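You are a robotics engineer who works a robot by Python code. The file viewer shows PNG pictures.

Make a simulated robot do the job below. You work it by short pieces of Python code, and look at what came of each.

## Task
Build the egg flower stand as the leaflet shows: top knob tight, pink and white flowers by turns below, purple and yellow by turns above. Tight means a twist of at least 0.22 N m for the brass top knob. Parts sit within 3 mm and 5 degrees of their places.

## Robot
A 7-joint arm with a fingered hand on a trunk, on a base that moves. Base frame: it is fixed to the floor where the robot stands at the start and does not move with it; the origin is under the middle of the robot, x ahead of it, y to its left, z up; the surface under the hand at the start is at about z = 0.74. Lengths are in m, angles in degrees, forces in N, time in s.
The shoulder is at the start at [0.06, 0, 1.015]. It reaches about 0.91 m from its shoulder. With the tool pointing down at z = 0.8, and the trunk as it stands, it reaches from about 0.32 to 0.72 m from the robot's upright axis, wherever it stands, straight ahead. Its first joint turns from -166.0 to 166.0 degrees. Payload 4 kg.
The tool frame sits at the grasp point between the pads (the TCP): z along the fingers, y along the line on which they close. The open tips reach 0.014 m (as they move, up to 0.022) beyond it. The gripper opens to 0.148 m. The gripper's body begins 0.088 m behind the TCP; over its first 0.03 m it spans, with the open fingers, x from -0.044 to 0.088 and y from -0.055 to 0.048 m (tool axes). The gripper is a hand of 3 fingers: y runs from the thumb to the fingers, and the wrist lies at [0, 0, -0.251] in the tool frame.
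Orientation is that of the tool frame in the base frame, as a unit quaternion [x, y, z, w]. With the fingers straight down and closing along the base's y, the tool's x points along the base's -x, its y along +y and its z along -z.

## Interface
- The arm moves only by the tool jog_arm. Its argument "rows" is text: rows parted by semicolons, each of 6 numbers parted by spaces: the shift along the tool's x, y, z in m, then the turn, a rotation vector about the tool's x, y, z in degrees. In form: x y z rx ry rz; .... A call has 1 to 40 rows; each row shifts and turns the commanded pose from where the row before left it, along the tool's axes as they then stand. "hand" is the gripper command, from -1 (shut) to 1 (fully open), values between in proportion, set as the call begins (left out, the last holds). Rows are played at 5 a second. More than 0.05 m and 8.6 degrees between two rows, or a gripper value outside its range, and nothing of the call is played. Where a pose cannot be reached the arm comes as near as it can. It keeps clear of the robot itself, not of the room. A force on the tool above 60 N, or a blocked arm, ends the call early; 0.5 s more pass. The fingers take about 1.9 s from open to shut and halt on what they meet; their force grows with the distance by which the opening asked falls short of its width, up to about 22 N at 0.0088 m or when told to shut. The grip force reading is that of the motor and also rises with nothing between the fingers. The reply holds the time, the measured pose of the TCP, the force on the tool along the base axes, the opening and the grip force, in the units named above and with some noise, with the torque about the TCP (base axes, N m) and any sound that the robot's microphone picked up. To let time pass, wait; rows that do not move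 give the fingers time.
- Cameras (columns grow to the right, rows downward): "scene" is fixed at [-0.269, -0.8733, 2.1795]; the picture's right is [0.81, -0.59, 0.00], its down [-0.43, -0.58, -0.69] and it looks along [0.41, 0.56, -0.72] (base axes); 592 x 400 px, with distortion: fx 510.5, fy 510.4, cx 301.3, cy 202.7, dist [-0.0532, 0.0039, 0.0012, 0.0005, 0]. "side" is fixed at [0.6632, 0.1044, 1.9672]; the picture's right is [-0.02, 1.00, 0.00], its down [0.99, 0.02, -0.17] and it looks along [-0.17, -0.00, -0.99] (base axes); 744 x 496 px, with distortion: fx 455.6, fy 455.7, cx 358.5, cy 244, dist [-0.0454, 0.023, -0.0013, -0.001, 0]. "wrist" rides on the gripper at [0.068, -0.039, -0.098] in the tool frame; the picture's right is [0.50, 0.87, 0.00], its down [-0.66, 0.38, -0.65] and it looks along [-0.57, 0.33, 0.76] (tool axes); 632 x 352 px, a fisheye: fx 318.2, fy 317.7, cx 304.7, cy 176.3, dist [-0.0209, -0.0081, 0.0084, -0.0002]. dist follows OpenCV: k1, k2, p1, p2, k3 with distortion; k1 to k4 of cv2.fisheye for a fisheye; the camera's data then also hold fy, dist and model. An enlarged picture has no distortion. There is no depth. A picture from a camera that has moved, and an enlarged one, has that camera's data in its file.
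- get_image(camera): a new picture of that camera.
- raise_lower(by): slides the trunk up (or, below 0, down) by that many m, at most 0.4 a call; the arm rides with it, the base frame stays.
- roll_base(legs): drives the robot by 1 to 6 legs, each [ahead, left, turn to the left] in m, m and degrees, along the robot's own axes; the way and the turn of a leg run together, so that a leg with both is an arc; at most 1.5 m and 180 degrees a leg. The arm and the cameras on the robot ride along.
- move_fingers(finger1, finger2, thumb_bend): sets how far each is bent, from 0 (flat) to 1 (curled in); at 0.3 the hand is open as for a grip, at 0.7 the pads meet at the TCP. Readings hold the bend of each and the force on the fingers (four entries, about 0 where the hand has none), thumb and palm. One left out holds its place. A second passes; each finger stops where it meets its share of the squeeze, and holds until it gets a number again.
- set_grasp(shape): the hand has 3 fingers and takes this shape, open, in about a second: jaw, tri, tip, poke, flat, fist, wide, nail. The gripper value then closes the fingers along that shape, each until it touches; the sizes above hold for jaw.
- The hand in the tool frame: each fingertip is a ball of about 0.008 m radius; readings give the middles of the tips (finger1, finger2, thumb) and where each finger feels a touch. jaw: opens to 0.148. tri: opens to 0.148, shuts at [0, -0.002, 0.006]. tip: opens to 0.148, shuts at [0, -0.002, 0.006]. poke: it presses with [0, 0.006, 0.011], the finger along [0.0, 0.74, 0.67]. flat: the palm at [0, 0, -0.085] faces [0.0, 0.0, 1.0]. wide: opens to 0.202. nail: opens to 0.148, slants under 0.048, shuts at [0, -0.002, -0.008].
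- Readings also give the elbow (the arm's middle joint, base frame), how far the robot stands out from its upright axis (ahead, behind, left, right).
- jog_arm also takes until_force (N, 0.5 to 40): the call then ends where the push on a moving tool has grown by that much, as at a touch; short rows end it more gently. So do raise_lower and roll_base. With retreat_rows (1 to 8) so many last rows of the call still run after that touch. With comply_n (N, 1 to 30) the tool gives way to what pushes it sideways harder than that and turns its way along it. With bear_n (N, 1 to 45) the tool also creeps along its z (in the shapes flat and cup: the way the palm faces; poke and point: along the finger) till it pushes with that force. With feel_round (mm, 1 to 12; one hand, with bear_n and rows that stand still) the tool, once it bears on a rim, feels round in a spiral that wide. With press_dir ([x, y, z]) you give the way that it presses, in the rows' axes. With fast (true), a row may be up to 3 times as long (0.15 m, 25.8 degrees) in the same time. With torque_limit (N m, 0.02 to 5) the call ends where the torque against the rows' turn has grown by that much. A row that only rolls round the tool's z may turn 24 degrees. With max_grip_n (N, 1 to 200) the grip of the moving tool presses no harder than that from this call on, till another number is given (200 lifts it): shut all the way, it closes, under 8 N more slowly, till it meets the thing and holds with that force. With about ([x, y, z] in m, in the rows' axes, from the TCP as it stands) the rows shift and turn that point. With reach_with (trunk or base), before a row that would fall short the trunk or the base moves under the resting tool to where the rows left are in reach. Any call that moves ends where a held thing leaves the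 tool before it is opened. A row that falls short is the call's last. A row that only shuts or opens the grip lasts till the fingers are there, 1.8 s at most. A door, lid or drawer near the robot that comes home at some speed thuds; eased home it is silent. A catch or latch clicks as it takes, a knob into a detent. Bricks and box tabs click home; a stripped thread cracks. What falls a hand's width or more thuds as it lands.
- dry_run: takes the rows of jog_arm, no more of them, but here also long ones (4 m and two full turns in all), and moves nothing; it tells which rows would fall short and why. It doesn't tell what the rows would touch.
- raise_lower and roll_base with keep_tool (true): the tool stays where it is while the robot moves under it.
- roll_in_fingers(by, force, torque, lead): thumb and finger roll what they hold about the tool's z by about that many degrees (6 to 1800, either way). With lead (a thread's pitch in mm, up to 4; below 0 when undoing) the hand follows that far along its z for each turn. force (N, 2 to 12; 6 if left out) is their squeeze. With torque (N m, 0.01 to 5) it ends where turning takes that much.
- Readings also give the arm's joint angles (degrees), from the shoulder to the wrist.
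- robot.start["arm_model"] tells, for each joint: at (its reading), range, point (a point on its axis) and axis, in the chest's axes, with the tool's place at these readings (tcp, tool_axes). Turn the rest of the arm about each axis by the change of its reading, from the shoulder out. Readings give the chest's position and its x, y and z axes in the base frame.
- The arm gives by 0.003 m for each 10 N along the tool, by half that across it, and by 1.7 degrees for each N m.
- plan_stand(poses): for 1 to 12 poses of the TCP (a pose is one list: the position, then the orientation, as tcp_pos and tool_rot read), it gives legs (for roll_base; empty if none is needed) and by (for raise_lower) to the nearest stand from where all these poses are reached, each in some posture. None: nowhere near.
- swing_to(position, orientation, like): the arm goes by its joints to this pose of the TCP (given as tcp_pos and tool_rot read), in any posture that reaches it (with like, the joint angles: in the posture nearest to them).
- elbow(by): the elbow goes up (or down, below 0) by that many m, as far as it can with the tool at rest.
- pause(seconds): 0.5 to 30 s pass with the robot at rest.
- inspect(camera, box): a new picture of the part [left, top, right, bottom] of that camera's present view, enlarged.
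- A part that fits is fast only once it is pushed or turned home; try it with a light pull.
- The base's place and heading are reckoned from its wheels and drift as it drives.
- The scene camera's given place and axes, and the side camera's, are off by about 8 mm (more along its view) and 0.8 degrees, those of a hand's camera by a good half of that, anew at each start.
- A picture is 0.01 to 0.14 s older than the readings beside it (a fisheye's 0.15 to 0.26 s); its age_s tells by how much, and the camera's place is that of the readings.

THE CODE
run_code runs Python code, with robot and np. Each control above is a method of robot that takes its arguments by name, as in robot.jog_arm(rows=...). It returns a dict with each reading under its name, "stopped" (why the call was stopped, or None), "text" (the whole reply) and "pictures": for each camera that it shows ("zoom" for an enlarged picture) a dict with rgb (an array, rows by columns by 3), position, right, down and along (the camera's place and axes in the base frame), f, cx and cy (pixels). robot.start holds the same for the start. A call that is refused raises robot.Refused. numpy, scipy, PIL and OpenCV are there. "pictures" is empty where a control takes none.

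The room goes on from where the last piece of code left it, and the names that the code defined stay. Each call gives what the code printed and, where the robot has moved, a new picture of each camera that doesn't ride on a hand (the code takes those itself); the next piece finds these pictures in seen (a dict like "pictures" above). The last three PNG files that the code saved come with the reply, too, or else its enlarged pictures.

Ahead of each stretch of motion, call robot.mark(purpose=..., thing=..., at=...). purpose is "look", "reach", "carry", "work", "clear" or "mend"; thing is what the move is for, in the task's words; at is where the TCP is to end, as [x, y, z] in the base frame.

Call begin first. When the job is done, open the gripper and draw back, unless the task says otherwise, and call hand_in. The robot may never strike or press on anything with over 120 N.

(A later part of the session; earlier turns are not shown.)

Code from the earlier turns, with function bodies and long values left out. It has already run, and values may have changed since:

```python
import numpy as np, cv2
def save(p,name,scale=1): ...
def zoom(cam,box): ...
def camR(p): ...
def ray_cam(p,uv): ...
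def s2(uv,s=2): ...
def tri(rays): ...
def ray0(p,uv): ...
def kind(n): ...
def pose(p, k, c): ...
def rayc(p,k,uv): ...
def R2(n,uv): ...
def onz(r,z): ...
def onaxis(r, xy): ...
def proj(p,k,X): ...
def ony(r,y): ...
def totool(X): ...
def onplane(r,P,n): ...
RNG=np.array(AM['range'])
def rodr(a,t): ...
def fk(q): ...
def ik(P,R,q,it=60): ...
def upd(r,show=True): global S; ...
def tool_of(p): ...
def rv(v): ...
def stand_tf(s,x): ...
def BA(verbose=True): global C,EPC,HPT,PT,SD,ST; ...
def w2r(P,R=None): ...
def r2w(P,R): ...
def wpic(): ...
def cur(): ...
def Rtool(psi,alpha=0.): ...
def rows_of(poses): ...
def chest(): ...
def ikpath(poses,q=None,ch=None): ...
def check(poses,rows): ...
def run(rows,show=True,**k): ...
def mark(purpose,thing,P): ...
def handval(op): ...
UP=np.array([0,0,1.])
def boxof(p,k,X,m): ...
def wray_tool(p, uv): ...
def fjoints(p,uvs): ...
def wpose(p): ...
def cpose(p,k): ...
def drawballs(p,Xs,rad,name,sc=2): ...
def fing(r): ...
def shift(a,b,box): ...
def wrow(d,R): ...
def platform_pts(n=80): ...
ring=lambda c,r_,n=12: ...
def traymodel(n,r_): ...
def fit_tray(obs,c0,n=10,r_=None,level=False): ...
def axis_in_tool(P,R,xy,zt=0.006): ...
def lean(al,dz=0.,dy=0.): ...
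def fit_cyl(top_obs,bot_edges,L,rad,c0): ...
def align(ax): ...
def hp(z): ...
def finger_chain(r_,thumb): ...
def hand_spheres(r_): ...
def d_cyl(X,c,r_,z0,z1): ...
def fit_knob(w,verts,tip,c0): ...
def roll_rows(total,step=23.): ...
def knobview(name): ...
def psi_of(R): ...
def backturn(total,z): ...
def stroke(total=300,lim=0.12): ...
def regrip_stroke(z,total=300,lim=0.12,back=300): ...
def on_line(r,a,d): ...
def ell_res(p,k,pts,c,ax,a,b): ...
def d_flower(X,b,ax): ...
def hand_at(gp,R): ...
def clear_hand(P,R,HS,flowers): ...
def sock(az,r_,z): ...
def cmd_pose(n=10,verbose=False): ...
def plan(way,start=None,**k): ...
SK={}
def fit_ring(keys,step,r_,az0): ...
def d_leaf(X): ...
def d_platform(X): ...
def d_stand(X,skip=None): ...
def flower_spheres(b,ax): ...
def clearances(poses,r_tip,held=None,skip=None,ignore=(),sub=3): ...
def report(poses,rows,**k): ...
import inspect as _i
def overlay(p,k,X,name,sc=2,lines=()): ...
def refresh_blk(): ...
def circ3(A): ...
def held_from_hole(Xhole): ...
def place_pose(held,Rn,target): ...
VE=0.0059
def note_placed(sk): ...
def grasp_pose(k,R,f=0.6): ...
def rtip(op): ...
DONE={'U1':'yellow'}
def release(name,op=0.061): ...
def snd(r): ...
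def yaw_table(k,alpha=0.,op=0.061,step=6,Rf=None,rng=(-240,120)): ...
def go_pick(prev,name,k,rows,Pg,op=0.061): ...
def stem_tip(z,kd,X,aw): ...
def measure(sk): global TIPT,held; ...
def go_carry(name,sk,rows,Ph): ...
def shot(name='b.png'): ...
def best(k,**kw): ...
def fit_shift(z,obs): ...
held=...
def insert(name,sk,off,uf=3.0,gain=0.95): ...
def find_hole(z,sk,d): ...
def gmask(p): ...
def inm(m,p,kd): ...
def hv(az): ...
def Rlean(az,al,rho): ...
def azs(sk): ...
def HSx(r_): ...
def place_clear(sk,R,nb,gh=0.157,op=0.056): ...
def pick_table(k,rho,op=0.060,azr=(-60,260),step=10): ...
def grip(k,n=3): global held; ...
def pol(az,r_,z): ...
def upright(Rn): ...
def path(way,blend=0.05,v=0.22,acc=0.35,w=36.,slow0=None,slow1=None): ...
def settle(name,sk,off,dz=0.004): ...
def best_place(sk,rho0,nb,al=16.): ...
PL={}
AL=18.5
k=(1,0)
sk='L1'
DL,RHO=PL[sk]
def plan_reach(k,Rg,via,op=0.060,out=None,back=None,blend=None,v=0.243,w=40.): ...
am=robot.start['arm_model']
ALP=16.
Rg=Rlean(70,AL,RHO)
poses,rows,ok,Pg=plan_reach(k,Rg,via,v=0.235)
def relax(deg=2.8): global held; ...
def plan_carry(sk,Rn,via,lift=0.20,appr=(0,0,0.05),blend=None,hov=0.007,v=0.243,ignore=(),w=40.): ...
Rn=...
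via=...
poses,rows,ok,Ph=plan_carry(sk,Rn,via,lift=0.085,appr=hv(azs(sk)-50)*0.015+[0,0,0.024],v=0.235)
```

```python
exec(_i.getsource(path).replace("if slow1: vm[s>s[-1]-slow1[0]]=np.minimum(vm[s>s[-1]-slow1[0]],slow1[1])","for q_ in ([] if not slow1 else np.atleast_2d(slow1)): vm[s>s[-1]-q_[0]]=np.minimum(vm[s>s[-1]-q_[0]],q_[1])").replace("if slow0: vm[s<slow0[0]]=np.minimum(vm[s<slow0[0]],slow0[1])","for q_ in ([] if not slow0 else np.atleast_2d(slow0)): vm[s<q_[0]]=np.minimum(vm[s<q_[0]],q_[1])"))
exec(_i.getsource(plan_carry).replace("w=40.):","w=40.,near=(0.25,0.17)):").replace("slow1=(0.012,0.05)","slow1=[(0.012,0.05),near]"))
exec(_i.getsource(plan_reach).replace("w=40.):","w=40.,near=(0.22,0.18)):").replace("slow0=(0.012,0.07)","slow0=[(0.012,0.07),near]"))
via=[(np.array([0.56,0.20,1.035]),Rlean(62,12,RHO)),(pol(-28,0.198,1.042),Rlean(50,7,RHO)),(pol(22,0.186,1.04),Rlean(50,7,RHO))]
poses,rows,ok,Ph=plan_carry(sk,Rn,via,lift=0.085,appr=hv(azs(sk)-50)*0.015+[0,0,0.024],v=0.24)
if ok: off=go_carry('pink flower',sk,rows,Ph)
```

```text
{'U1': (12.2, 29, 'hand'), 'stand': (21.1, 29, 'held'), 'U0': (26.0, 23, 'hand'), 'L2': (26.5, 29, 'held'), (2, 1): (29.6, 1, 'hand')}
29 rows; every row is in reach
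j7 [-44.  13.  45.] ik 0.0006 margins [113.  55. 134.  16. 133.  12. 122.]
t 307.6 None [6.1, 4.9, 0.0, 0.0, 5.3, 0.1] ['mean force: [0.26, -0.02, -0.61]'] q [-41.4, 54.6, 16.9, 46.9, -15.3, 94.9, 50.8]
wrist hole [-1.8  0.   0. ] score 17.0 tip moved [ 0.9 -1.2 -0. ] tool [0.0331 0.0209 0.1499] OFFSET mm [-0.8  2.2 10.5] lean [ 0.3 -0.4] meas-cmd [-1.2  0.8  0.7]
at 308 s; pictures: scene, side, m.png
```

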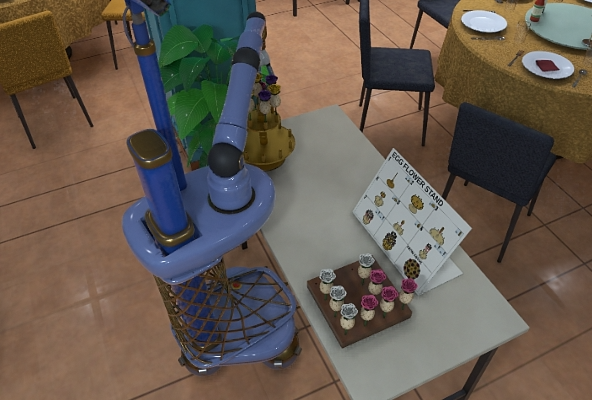

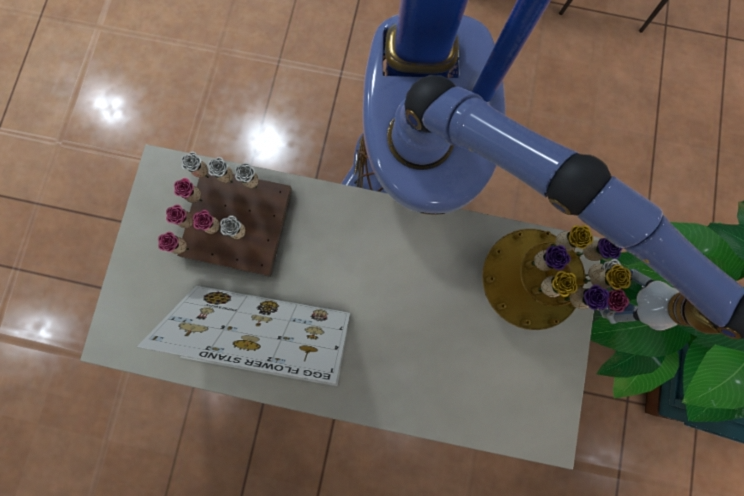

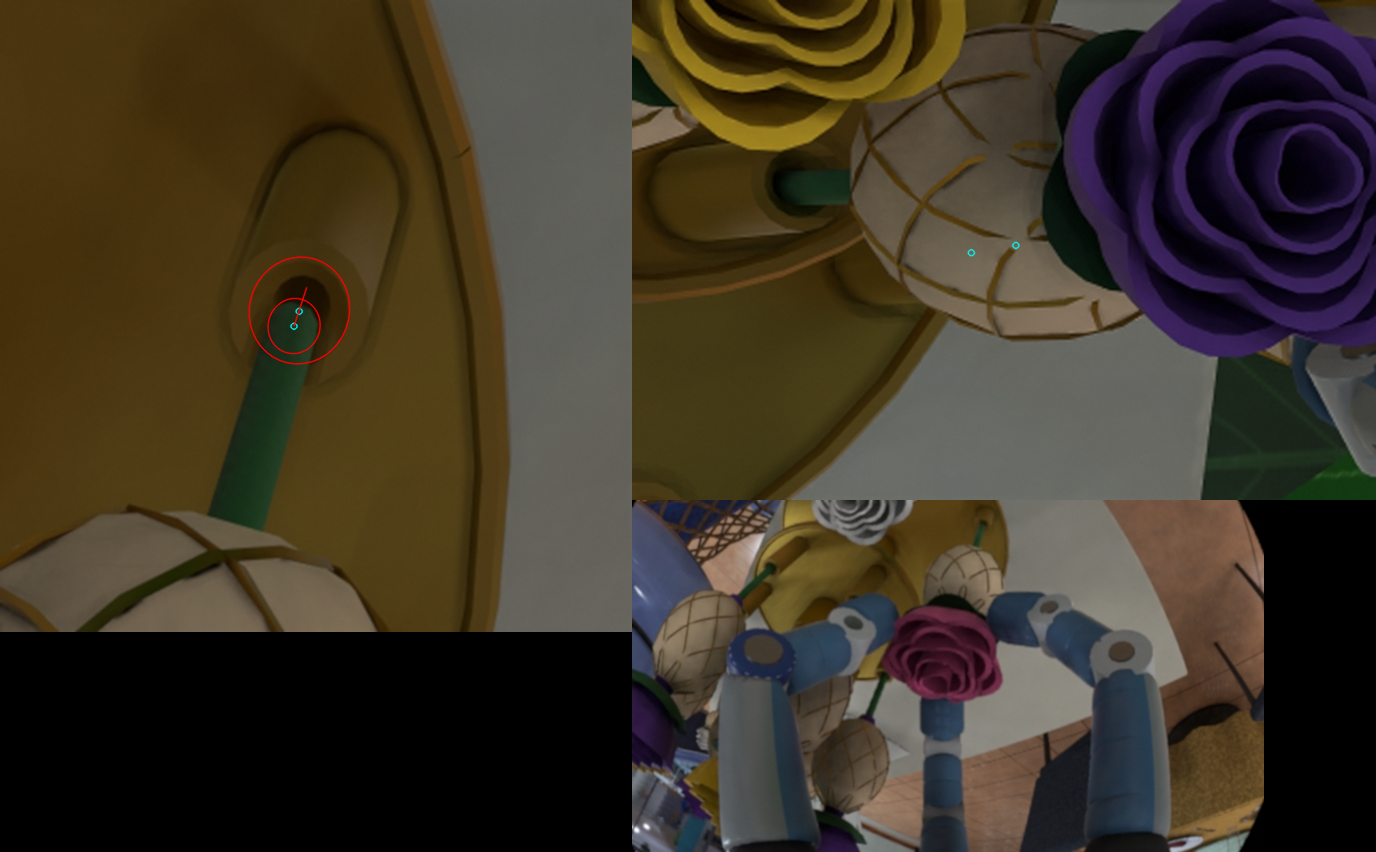

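```python
d=insert('pink flower',sk,off); save(wpic(),'w.png',1)
if d[2]<-0.027:
    note_placed(sk); DONE[sk]='pink'
    k=(2,1); sk='L0'; DL,RHO=PL[sk]; print(pick_table(k,RHO))
    Rg=Rlean(50,AL,RHO)
    via=[(pol(22,0.182,1.05),Rlean(50,7,-52)),(pol(-28,0.195,1.05),Rlean(50,7,-50))]
    poses,rows,ok,Pg=plan_reach(k,Rg,via,op=0.058,v=0.24)
    print(np.round([p[0] for p in poses],3)[::2])
```

```text
t 310.5 stopped in row 12: t of 12 | F [1.1, -0.3, -1.0] tip centre vs socket top mm [  0.4   0.3 -31.7] by camera [  0.4   0.3 -31.6] [7.5, 5.4, 0.1, 0.0, 5.7, 0.0] []
[(-60, 25), (-50, 18), (-40, 10), (-30, 4), (-20, -2), (-10, -5), (0, -5), (10, -4), (20, 0), (30, 6), (40, 12), (50, 18), (60, 25), (70, 22), (80, 16), (90, 10), (100, 5), (110, 1), (120, 0), (130, 0), (140, 2), (150, 6), (160, 11), (170, 17), (180, 23), (190, 22), (200, 13), (210, 4), (220, -6), (230, -14), (240, -18), (250, -17)]
{(2, 1): (2.3, 29, 'hand'), 'L1': (2.5, 1, 'hand'), 'L2': (6.6, 1, 'hand'), 'U1': (14.9, 1, 'hand'), 'U0': (17.2, 8, 'hand'), (2, 2): (18.3, 29, 'hand'), 'stand': (22.7, 1, 'hand')}
29 rows; every row is in reach
j7 [ 47.   1. -46.] ik 0.0004 margins [115.  56. 139.  24. 142.  13. 123.]
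[[ 0.601  0.646  0.976]
 [ 0.605  0.652  1.002]
 [ 0.641  0.645  1.036]
 [ 0.695  0.603  1.047]
 [ 0.708  0.533  1.05 ]
 [ 0.696  0.441  1.047]
 [ 0.666  0.351  1.039]
 [ 0.63   0.263  1.03 ]
 [ 0.594  0.176  1.022]
 [ 0.559  0.088  1.013]
 [ 0.523 -0.     1.004]
 [ 0.487 -0.088  0.995]
 [ 0.455 -0.166  0.986]
 [ 0.441 -0.197  0.944]
 [ 0.437 -0.201  0.913]]
at 310 s; pictures: scene, side, w.png
```

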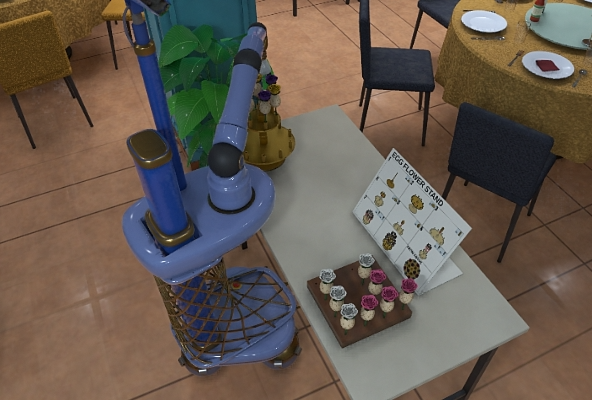

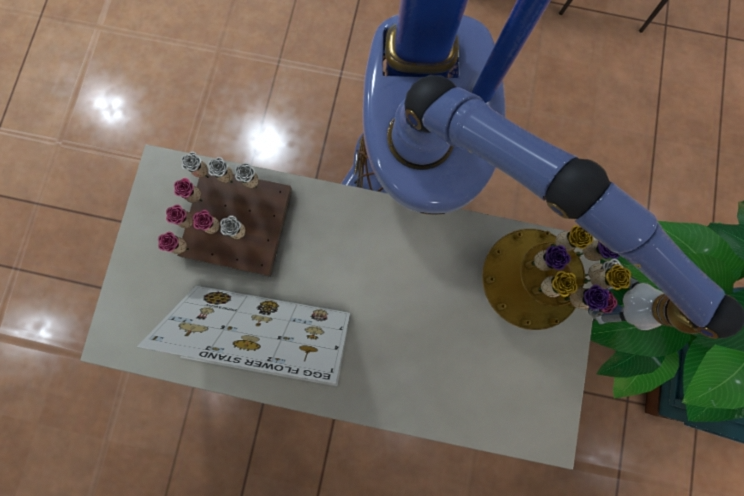

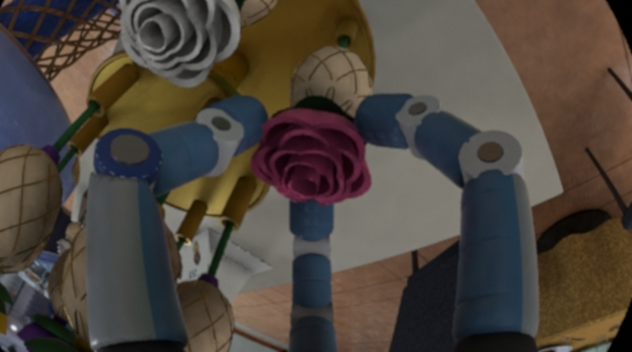

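```python
Rg=Rlean(57,AL,RHO); via=[(pol(22,0.188,1.05),Rlean(50,7,-52)),(pol(-28,0.197,1.05),Rlean(50,7,-50))]
poses,rows,ok,Pg=plan_reach(k,Rg,via,op=0.060,v=0.24)
if ok and go_pick('pink flower','white flower',k,rows,Pg,op=0.060):
    r=grip(k,3); relax(3.0)
    Rn=Rlean(azs(sk)+DL,ALP,RHO)
    via=[(np.array([0.54,0.15,1.03]),Rlean(45,14,RHO)),(pol(-28,0.185,1.045),Rlean(20,11,RHO))]
    poses,rows,ok,Ph=plan_carry(sk,Rn,via,lift=0.085,appr=hv(azs(sk)-50)*0.018+[0,0,0.026],v=0.24)
```

```text
{(2, 1): (3.2, 29, 'hand'), 'L1': (3.5, 1, 'hand'), 'L2': (5.8, 1, 'hand'), 'U1': (15.0, 1, 'hand'), 'U0': (20.6, 8, 'hand'), 'stand': (22.5, 1, 'hand'), (2, 2): (22.6, 29, 'hand')}
29 rows; every row is in reach
j7 [ 47.  -0. -52.] ik 0.0009 margins [114.  53. 139.  19. 141.  11. 117.]
released: open 0.0594 [0.0, 0.1, 0.1, 0.0, 0.1, 0.0] None ['mean force: [0.21, 0.17, -0.2]']
t 318.3 None F [-0.1, -0.5, -0.5] [0.0, 0.1, 0.0, 0.0, 0.0, 0.1] [] q [48.2, 35.7, -9.2, 104.5, -20.9, 34.8, -53.8] err mm [-0.1 -0.1  1.6]
t 320.0 open 0.0436 grip 7.8 [7.4, 6.2, 0.0, 0.1, 6.9, 0.0] tips [[0.0247, 0.014, 0.0058], [-0.0238, 0.0141, 0.0058], [0.0006, -0.0302, 0.005]] touch [[0.0198, 0.0093, 0.007], [-0.0197, 0.0105, 0.0043], [0.0008, -0.0261, 0.0037]] ['mean force: [-0.03, -0.07, -0.06]']
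held [0.0338 0.0346 0.1548] [-0.217 -0.229 -0.949] tips r 0.0281 centre [-0.0003 -0.0014  0.0059] heights [0.1481 0.1586 0.1642] lean [ 0.5 -0.2]
{'U0': (1.4, 25, 'hand'), (2, 2): (17.8, 1, 'held'), 'U1': (20.4, 28, 'hand'), 'stand': (21.2, 28, 'held'), 'L1': (26.5, 28, 'held'), 'U5': (29.2, 22, 'hand')}
28 rows; every row is in reach
j7 [-53.   6.  59.] ik 0.0002 margins [114.  64. 138.  27. 143.  18. 113.]
at 320 s; pictures: scene, side, w.png, g.png
```

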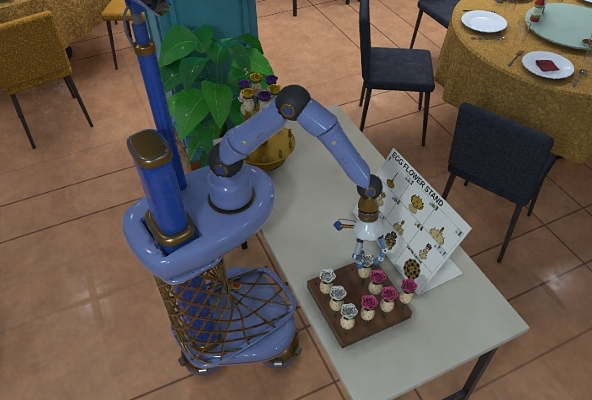

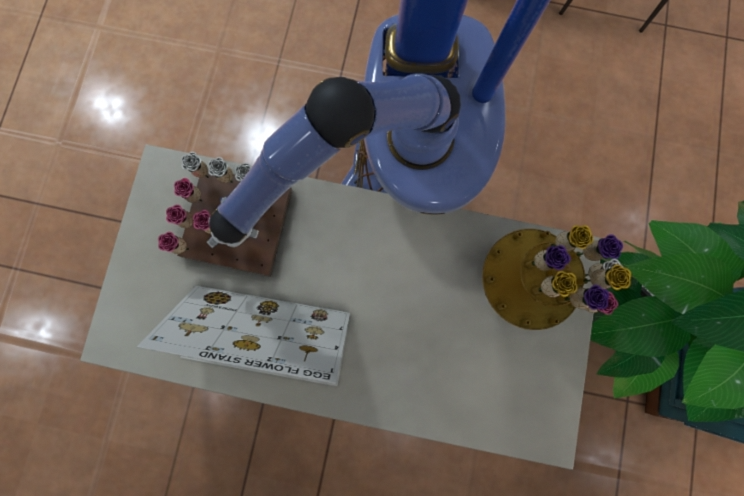

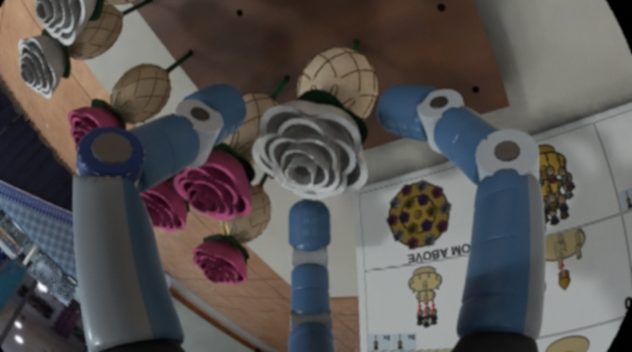

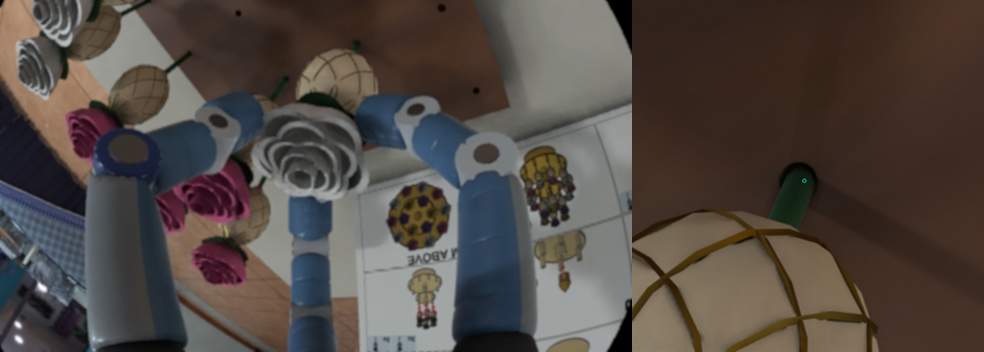

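```python
def try_carry(sk,Rn,opts,lift=0.085,need=0.018,**kw):
    """first option whose moving clearance is good; opts: list of (via,appr)"""
    for via,appr in opts:
        out=plan_carry(sk,Rn,via,lift=lift,appr=appr,**kw); poses=out[0]
        cl=clearances(poses[3:-3],0.0283,held=held,skip=sk); m=min([v[0] for v in cl.values()]+[30]); print('  moving clearance',m)
        if out[2] and m>=need*1000: return out
    return out[0],out[1],False,out[3]
opts=[([(np.array([0.55,0.15,1.03]),Rlean(45,14,RHO)),(pol(a_,r_,1.04),Rlean(18,al_,RHO))],hv(azs(sk)-10)*o_+[0,0,0.02]) for a_,r_,al_,o_ in ((-8,0.195,11,0.022),(-3,0.195,11,0.025),(0,0.2,10,0.028))]
poses,rows,ok,Ph=try_carry(sk,Rn,opts,v=0.24,need=0.016)
if ok: off=go_carry('white flower',sk,rows,Ph)
```

```text
{'U0': (14.0, 28, 'held'), (2, 2): (17.8, 1, 'held'), 'U1': (20.4, 28, 'hand'), 'stand': (21.2, 28, 'held'), 'L1': (26.5, 28, 'held')}
28 rows; every row is in reach
j7 [-53.   8.  59.] ik 0.0002 margins [114.  59. 138.  28. 143.  14. 113.]
  moving clearance 19.4
t 326.1 None [6.3, 5.5, 0.0, 0.0, 7.2, 0.0] ['mean force: [0.15, -0.09, -0.75]'] q [-32.3, 53.2, 12.8, 48.9, -5.5, 93.3, 62.9]
side tri: dz -0.2 res 0.1 angle 43
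wrist+side hole [-1.  -0.4  0. ] score 22.0 tip moved [ 1.4  3.  -0.7] tool [0.0288 0.0307 0.1508] OFFSET mm [4.2 0.9 8.4] lean [-1.4  0.1] meas-cmd [-0.7  1.2 -1.1]
at 326 s; pictures: scene, side, m.png
```

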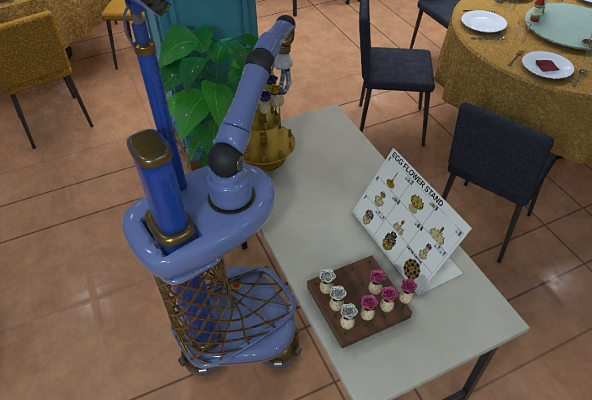

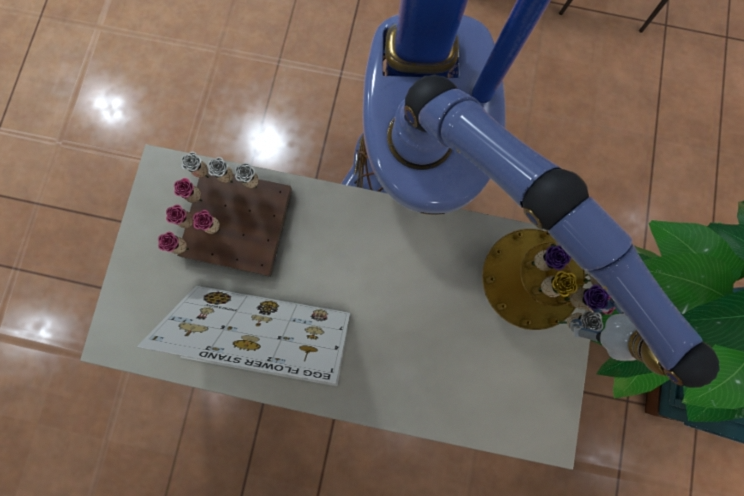

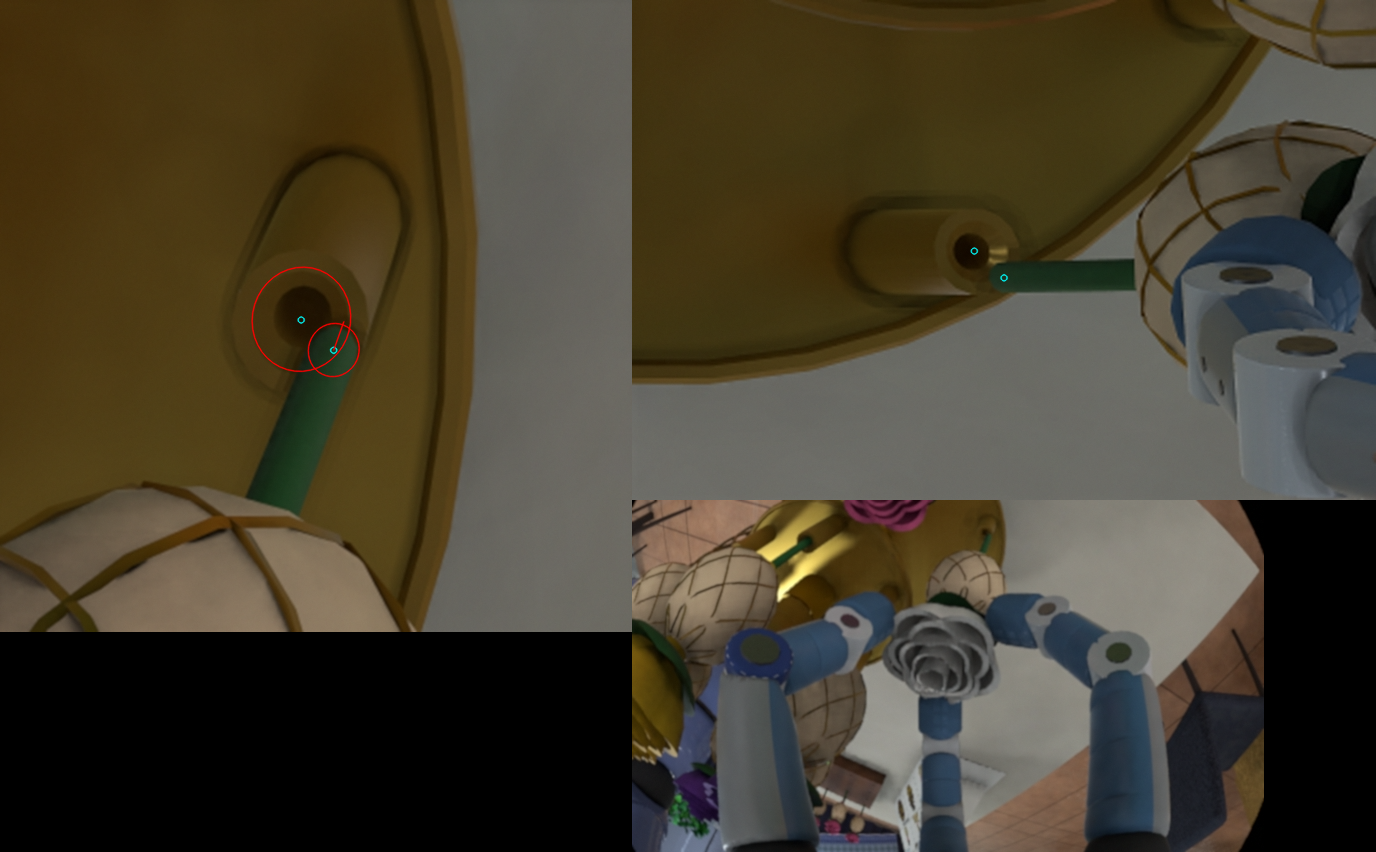

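```python
d=insert('white flower',sk,off); save(wpic(),'w.png',1)
if d[2]<-0.027:
    note_placed(sk); DONE[sk]='white'
    k=(2,2); sk='L9'; DL,RHO=PL[sk]; print(pick_table(k,RHO))
```

```text
t 329.0 stopped in row 12: t of 12 | F [-0.9, -0.1, -0.2] tip centre vs socket top mm [  0.4   0.6 -32.8] by camera [  0.3  -1.6 -33.3] [7.4, 4.7, 0.0, 0.0, 6.2, 0.1] []
[(-60, 2), (-50, 2), (-40, 7), (-30, 14), (-20, 11), (-10, 5), (0, 1), (10, -1), (20, -2), (30, -1), (40, 3), (50, 7), (60, 13), (70, 20), (80, 26), (90, 20), (100, 14), (110, 8), (120, 3), (130, -1), (140, -2), (150, -1), (160, 1), (170, 6), (180, 11), (190, 12), (200, 4), (210, 1), (220, 1), (230, 0), (240, -10), (250, -16)]
at 329 s; pictures: scene, side, w.png
```

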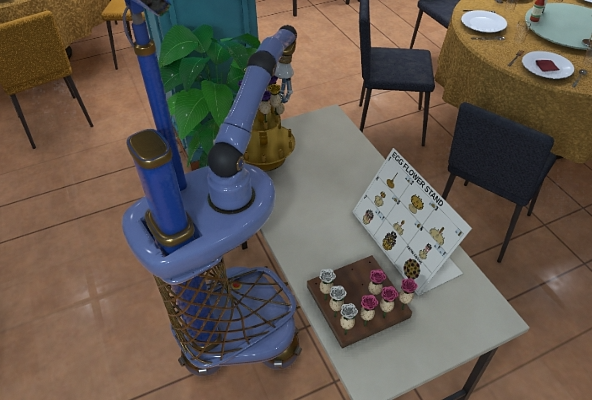

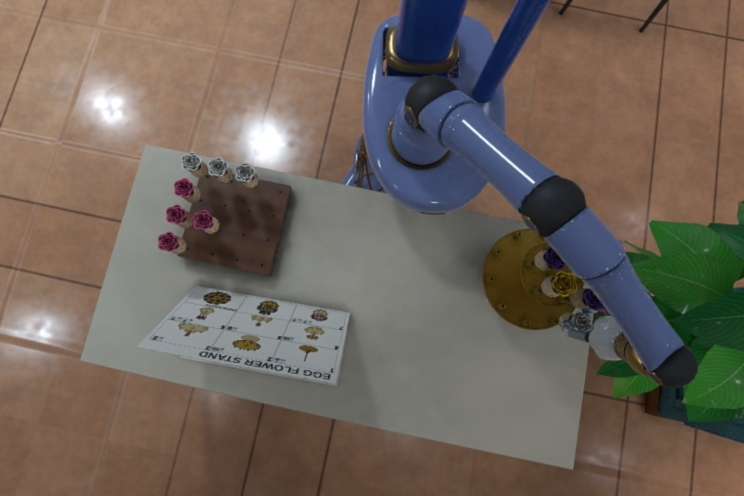

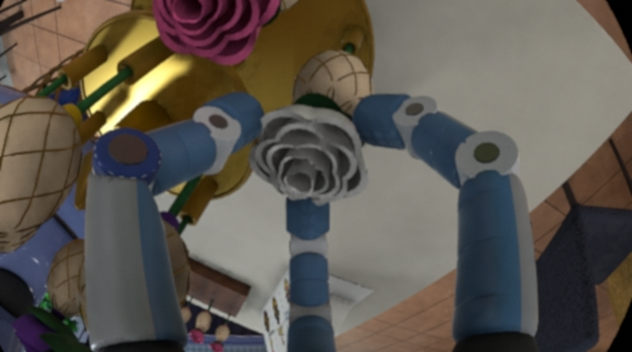

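```python
def try_reach(k,Rg,opts,op=0.060,need=0.016,**kw):
    for via,out_ in opts:
        out=plan_reach(k,Rg,via,op=op,out=out_,**kw); poses=out[0]
        cl=clearances(poses[3:-4],rtip(op)); m=min([v[0] for v in cl.values()]+[30]); print('  moving clearance',m,list(cl.items())[:1])
        if out[2] and m>=need*1000: return out
    return out[0],out[1],False,out[3]
Rg=Rlean(76,AL,RHO); P0,R0=cmd_pose()
opts=[([(pol(a_,r_,1.05),Rlean(25,10,-45))],-R0[:,2]*0.05+hv(azs('L0'))*o_) for a_,r_,o_ in ((-10,0.19,0.003),(-5,0.2,0.005),(0,0.205,0.008))]
poses,rows,ok,Pg=try_reach(k,Rg,opts,v=0.24,near=(0.12,0.17))
if ok and go_pick('white flower','pink flower',k,rows,Pg,op=0.060):
    r=grip(k,3); relax(2.3)
    Rn=Rlean(azs(sk)+DL,ALP,RHO)
    opts=[([(np.array([0.53,0.10,1.025]),Rlean(40,15,RHO)),(pol(a_,r_,1.04),Rlean(-2,al_,RHO))],hv(azs(sk)-20)*o_+[0,0,0.022]) for a_,r_,al_,o_ in ((-45,0.21,15,0.02),(-38,0.2,14,0.022),(-32,0.2,14,0.025))]
    poses,rows,ok,Ph=try_carry(sk,Rn,opts,v=0.24,need=0.016,near=(0.15,0.17))
```

```text
{(2, 2): (3.1, 28, 'hand'), 'L0': (3.9, 1, 'hand'), 'L1': (12.4, 1, 'hand'), 'U1': (16.3, 1, 'hand'), 'U0': (17.5, 5, 'hand'), (2, 3): (23.4, 28, 'hand'), (3, 3): (24.3, 28, 'hand'), (1, 3): (27.9, 28, 'hand')}
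28 rows; every row is in reach
j7 [ 59.   2. -64.] ik 0.0002 margins [105.  59. 140.  30. 145.  15. 106.]
  moving clearance 17.5 [('U0', (np.float64(17.5), 2, 'hand'))]
released: open 0.0591 [0.1, 0.1, 0.0, 0.0, 0.1, 0.0] None ['mean force: [0.45, 0.01, -0.44]']
t 336.2 None F [-0.2, 0.4, -0.2] [0.1, 0.1, 0.1, 0.0, 0.1, 0.0] [] q [57.8, 39.1, -6.8, 97.5, -15.8, 30.5, -66.0] err mm [-2.   0.1  2.4]
t 337.7 open 0.0433 grip 8.0 [7.1, 6.6, 0.0, 0.1, 6.1, 0.0] tips [[0.025, 0.0143, 0.0058], [-0.0239, 0.0139, 0.0064], [-0.0002, -0.0291, 0.0047]] touch [[0.0209, 0.011, 0.0056], [-0.0193, 0.0108, 0.0034], [-0.0003, -0.0241, 0.0025]] ['mean force: [0.04, 0.22, 0.15]']
held [0.042  0.0246 0.1544] [-0.268 -0.163 -0.949] tips r 0.0278 centre [ 0.     -0.0009  0.0058] heights [0.1473 0.1599 0.1622] lean [-0.3  0.3]
{'U0': (12.8, 27, 'hand'), (2, 3): (18.1, 1, 'held'), 'stand': (21.4, 27, 'held'), 'U5': (25.3, 27, 'hand'), 'L0': (26.5, 27, 'held')}
27 rows; every row is in reach
j7 [-66.  20.  92.] ik 0.0001 margins [105.  76. 140.  29. 144.  29.  80.]
  moving clearance 19.6
at 338 s; pictures: scene, side, w.png, g.png
```

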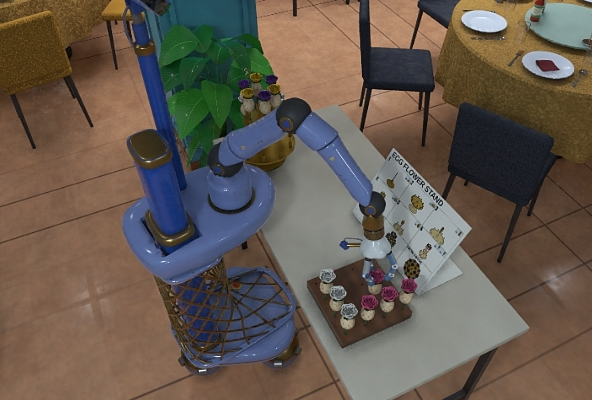

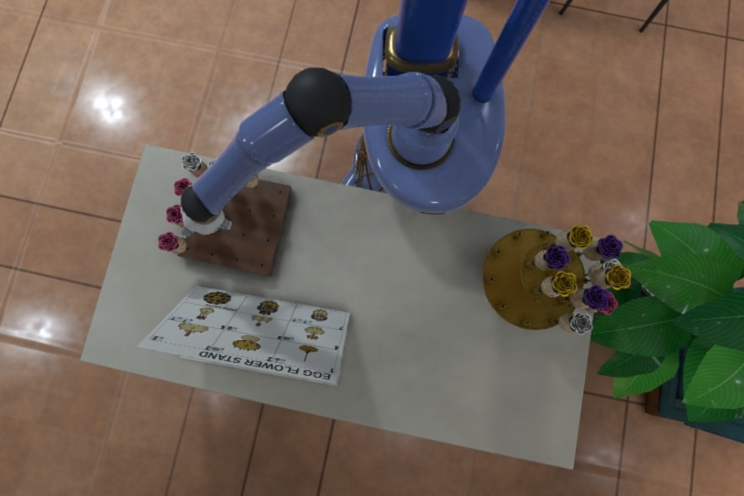

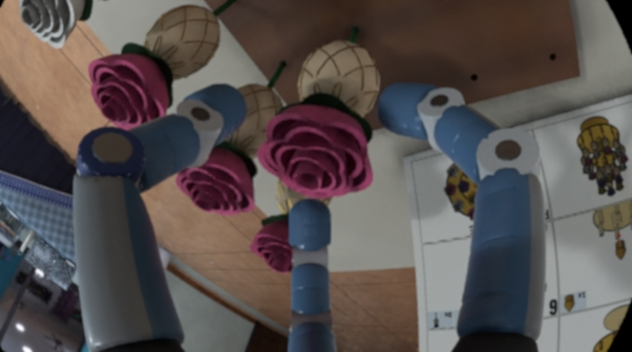

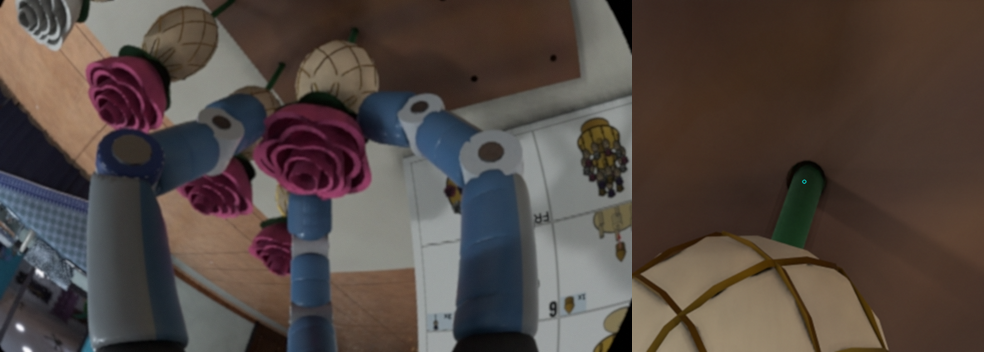

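```python
if ok: off=go_carry('pink flower',sk,rows,Ph)
```

```text
t 343.6 None [6.6, 5.7, 0.1, 0.0, 5.7, 0.0] ['mean force: [0.06, 0.13, -0.86]'] q [-24.3, 41.7, 7.0, 69.9, 4.8, 81.6, 93.5]
side tri: dz -1.0 res 0.3 angle 37
wrist+side hole [ 0.6 -0.1  0. ] score 17.3 tip moved [ 1.7 -0.3  0.7] tool [0.0372 0.0204 0.1512] OFFSET mm [0.4 2.3 8.6] lean [-0.5 -0.5] meas-cmd [0.8 0.4 0.3]
at 344 s; pictures: scene, side, m.png
```

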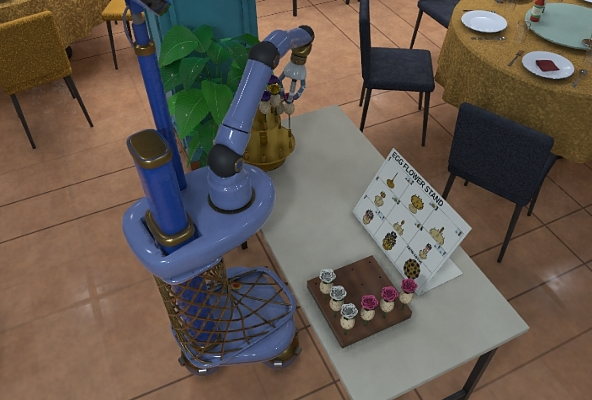

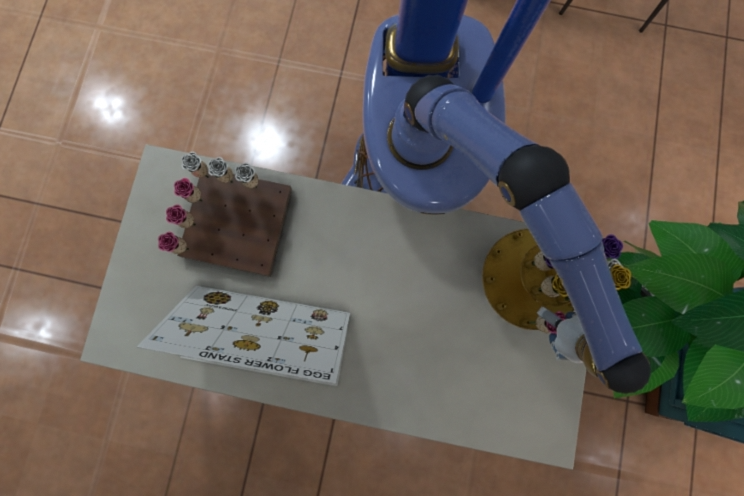

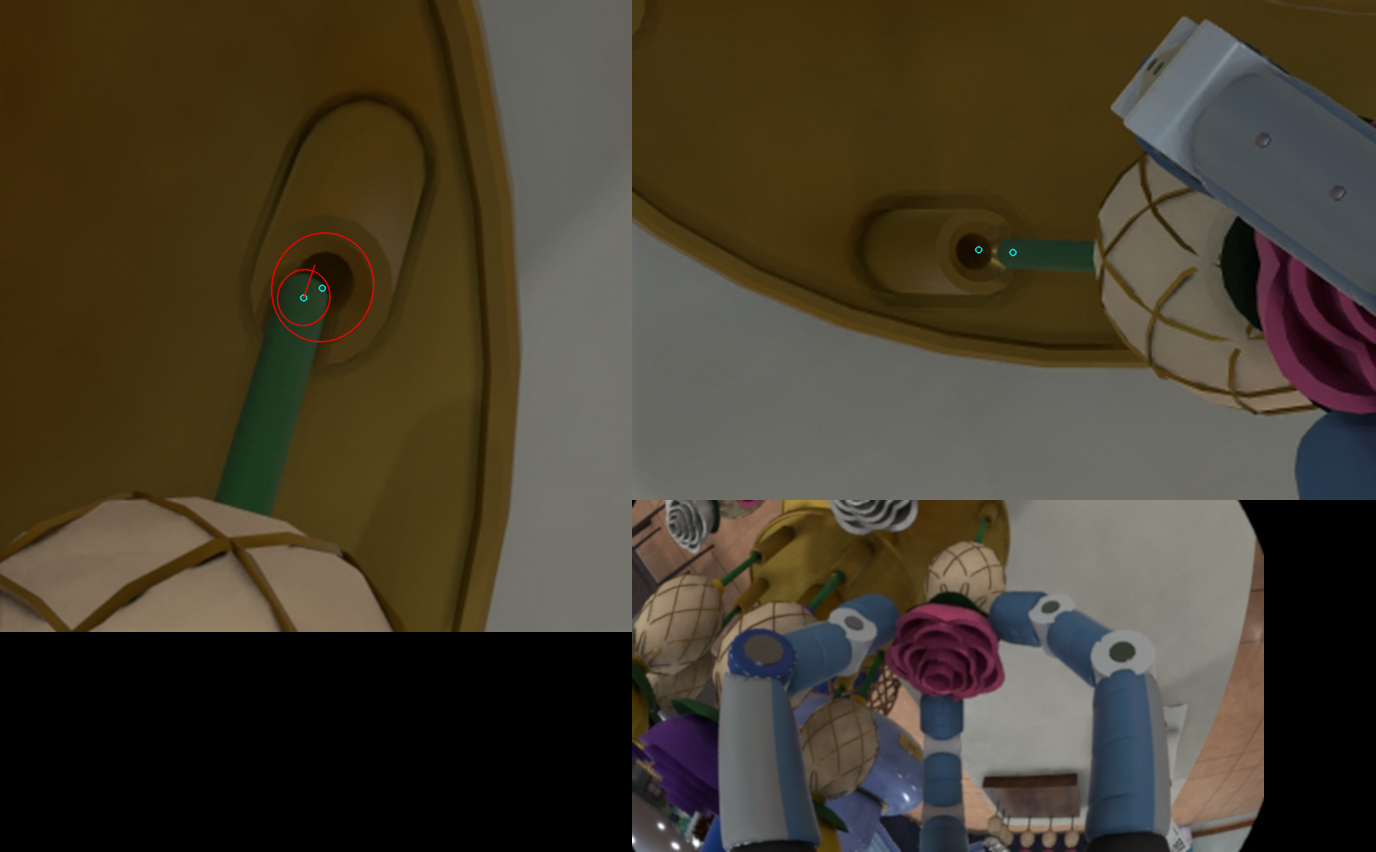

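```python
d=insert('pink flower',sk,off); save(wpic(),'w.png',1)
if d[2]<-0.027:
    note_placed(sk); DONE[sk]='pink'
    b=best_place('L8',-60,['L9']); print(b); PL['L8']=b[1:3]
    k=(0,1); sk='L8'; DL,RHO=PL[sk]; print(pick_table(k,RHO))
```

```text
t 346.5 stopped in row 12: t of 12 | F [-0.3, -0.6, -1.2] tip centre vs socket top mm [  0.4   0.2 -32.1] by camera [  1.5  -0.6 -31.8] [7.3, 5.5, 0.1, 0.1, 6.1, 0.1] []
(11.82, 0, -48, [12.8, 16.4, 25.5, 12.4, 8.3])
[(-60, 19), (-50, 23), (-40, 15), (-30, 8), (-20, 2), (-10, -2), (0, -4), (10, -4), (20, -2), (30, 2), (40, 8), (50, 13), (60, 20), (70, 26), (80, 19), (90, 13), (100, 8), (110, 3), (120, 0), (130, -2), (140, -1), (150, 2), (160, 7), (170, 13), (180, 19), (190, 25), (200, 19), (210, 10), (220, 0), (230, -10), (240, -16), (250, -18)]
at 347 s; pictures: scene, side, w.png
```

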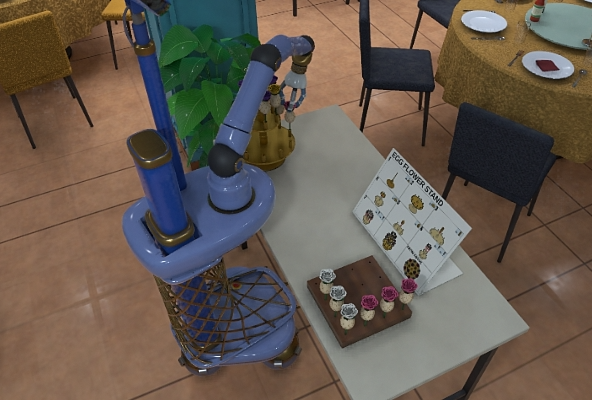

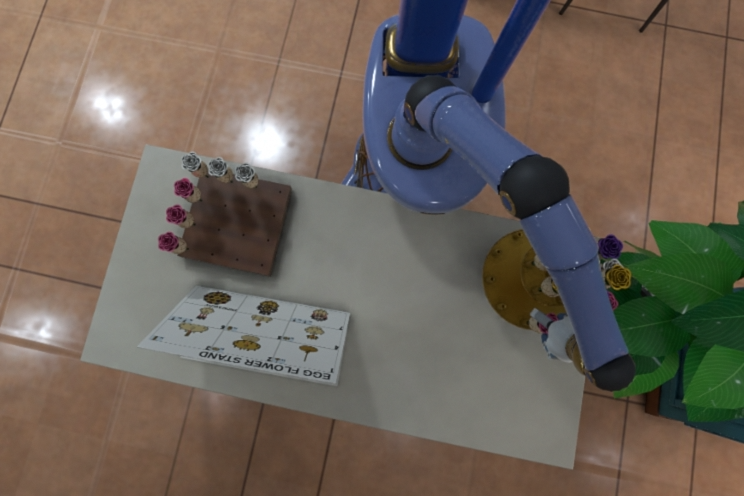

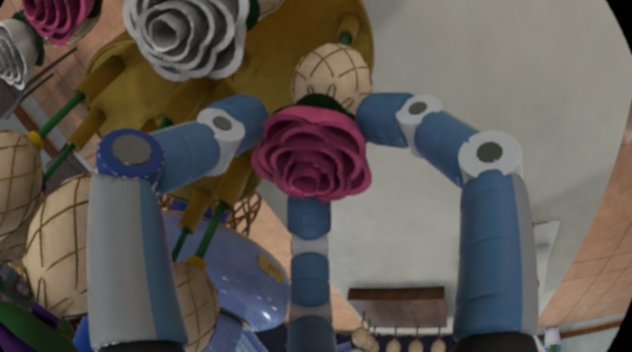

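```python
Rg=Rlean(-51,AL,RHO); P0,R0=cmd_pose()
opts=[([(pol(a_,r_,1.045),Rlean(-15,15,-56))],-R0[:,2]*0.05+hv(azs('L9'))*o_) for a_,r_,o_ in ((-45,0.21,0.003),(-38,0.21,0.005),(-30,0.205,0.008))]
poses,rows,ok,Pg=try_reach(k,Rg,opts,v=0.24,near=(0.10,0.17))
if ok and go_pick('pink flower','white flower',k,rows,Pg,op=0.060):
    r=grip(k,3); relax(2.2)
    Rn=Rlean(azs(sk)+DL,ALP,RHO)
    opts=[([(pol(a_,r_,1.035),Rlean(-51,16,RHO))],hv(azs(sk)-15)*o_+[0,0,0.022]) for a_,r_,o_ in ((-80,0.27,0.02),(-72,0.25,0.022),(-65,0.23,0.025))]
    poses,rows,ok,Ph=try_carry(sk,Rn,opts,v=0.24,need=0.016,near=(0.12,0.17))
    print(np.round([p[0] for p in poses],3)[::2])
```

```text
{(0, 1): (3.2, 25, 'hand'), 'L9': (3.3, 1, 'hand'), 'L0': (7.2, 1, 'hand'), 'U0': (11.2, 1, 'hand'), (0, 2): (23.2, 26, 'hand'), 'stand': (25.1, 1, 'hand')}
26 rows; every row is in reach
j7 [91. 57. 25.] ik 0.0002 margins [ 95.  73. 138.  30. 155.  30.  81.]
  moving clearance 29.8 [('U0', (np.float64(29.8), 1, 'hand'))]
released: open 0.0592 [0.1, 0.0, 0.1, 0.0, 0.1, 0.0] None ['mean force: [-0.05, 0.12, 0.05]']
t 353.4 None F [0.7, 0.0, 0.1] [0.0, 0.1, 0.1, 0.0, 0.0, 0.0] [] q [57.6, 43.7, -24.0, 93.3, 8.7, 63.0, 15.6] err mm [ 0.7 -0.8  1. ]
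t 355.0 open 0.043 grip 7.9 [6.9, 6.7, 0.1, 0.1, 5.4, 0.0] tips [[0.0248, 0.0144, 0.0057], [-0.0239, 0.0129, 0.0057], [-0.0004, -0.0294, 0.0065]] touch [[0.0211, 0.0109, 0.0063], [-0.0192, 0.0097, 0.0038], [0.0006, -0.0249, 0.003]] ['mean force: [-0.06, -0.24, 0.18]']
held [0.0337 0.0331 0.1542] [-0.215 -0.219 -0.952] tips r 0.0278 centre [ 0.0003 -0.001   0.006 ] heights [0.1473 0.1581 0.1616] lean [1.5 0.1]
{'U5': (12.9, 24, 'hand'), (0, 2): (18.9, 1, 'held'), 'stand': (21.6, 24, 'held'), 'L9': (26.5, 24, 'held')}
24 rows; every row is in reach
j7 [ 21.  63. 109.] ik 0.0001 margins [ 97.  76. 132.  26. 145.  43.  63.]
  moving clearance 23.8
[[ 0.303 -0.18   0.908]
 [ 0.303 -0.18   0.927]
 [ 0.304 -0.179  0.967]
 [ 0.327 -0.14   0.996]
 [ 0.374 -0.062  1.003]
 [ 0.423  0.018  1.011]
 [ 0.471  0.098  1.018]
 [ 0.519  0.177  1.025]
 [ 0.564  0.259  1.032]
 [ 0.596  0.341  1.037]
 [ 0.611  0.405  1.039]
 [ 0.614  0.448  1.029]
 [ 0.611  0.459  1.018]]
at 355 s; pictures: scene, side, w.png, g.png
```

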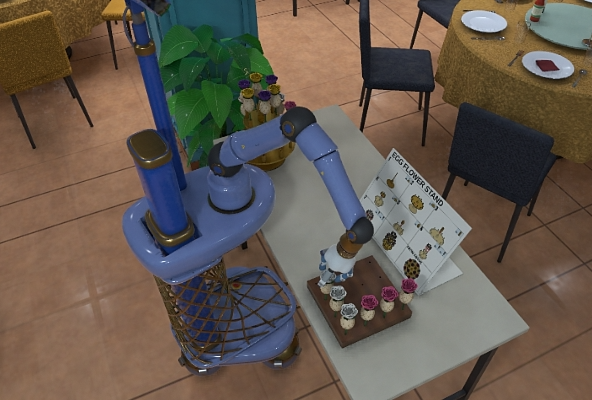

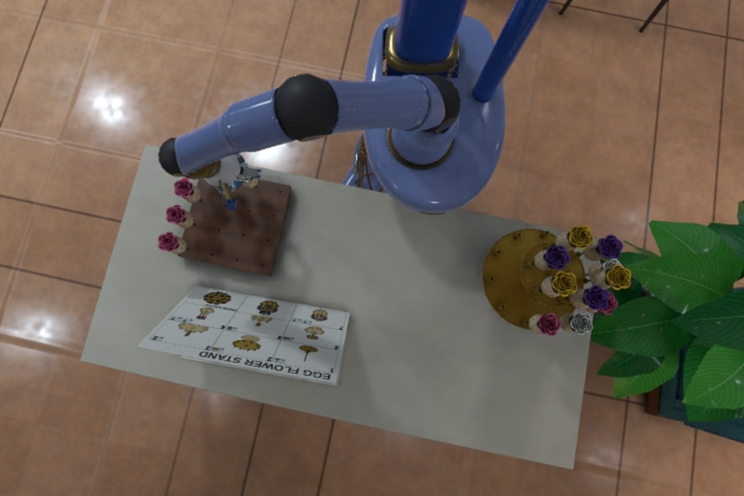

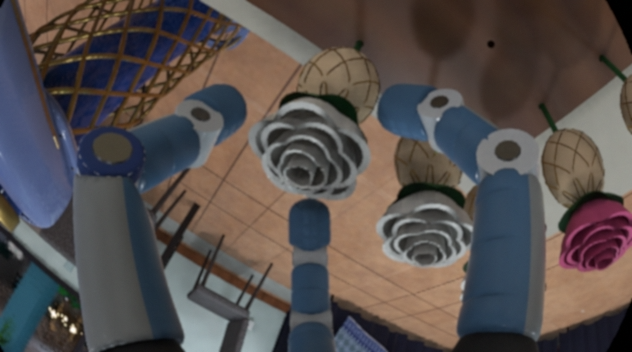

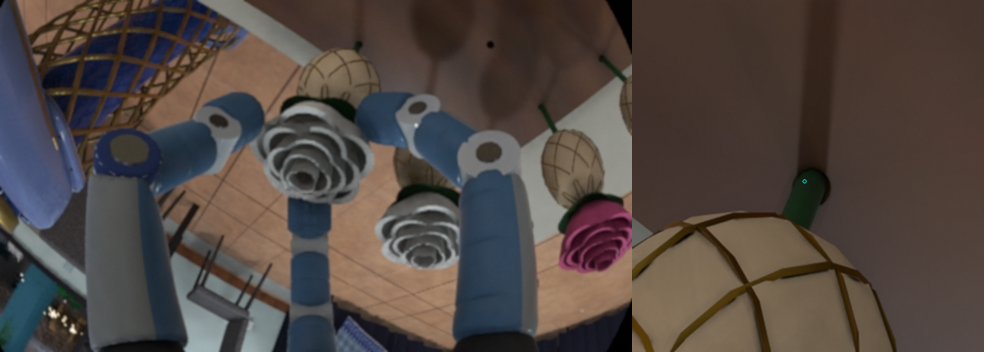

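```python
if ok: off=go_carry('white flower',sk,rows,Ph)
```

```text
t 360.7 None [7.1, 5.4, 0.0, 0.0, 5.8, 0.0] ['mean force: [-0.06, 0.19, -0.65]'] q [-17.6, 24.0, 3.8, 100.0, 15.4, 60.9, 111.9]
side tri: dz 1.1 res 1.1 angle 25
wrist+side hole [-1.5 -1.7  0. ] score 19.6 tip moved [ 0.8 -2.5 -1. ] tool [0.0294 0.0254 0.1493] OFFSET mm [2.  3.4 9.9] lean [-0.5 -0.7] meas-cmd [-0.6 -0.7  0.8]
at 361 s; pictures: scene, side, m.png
```

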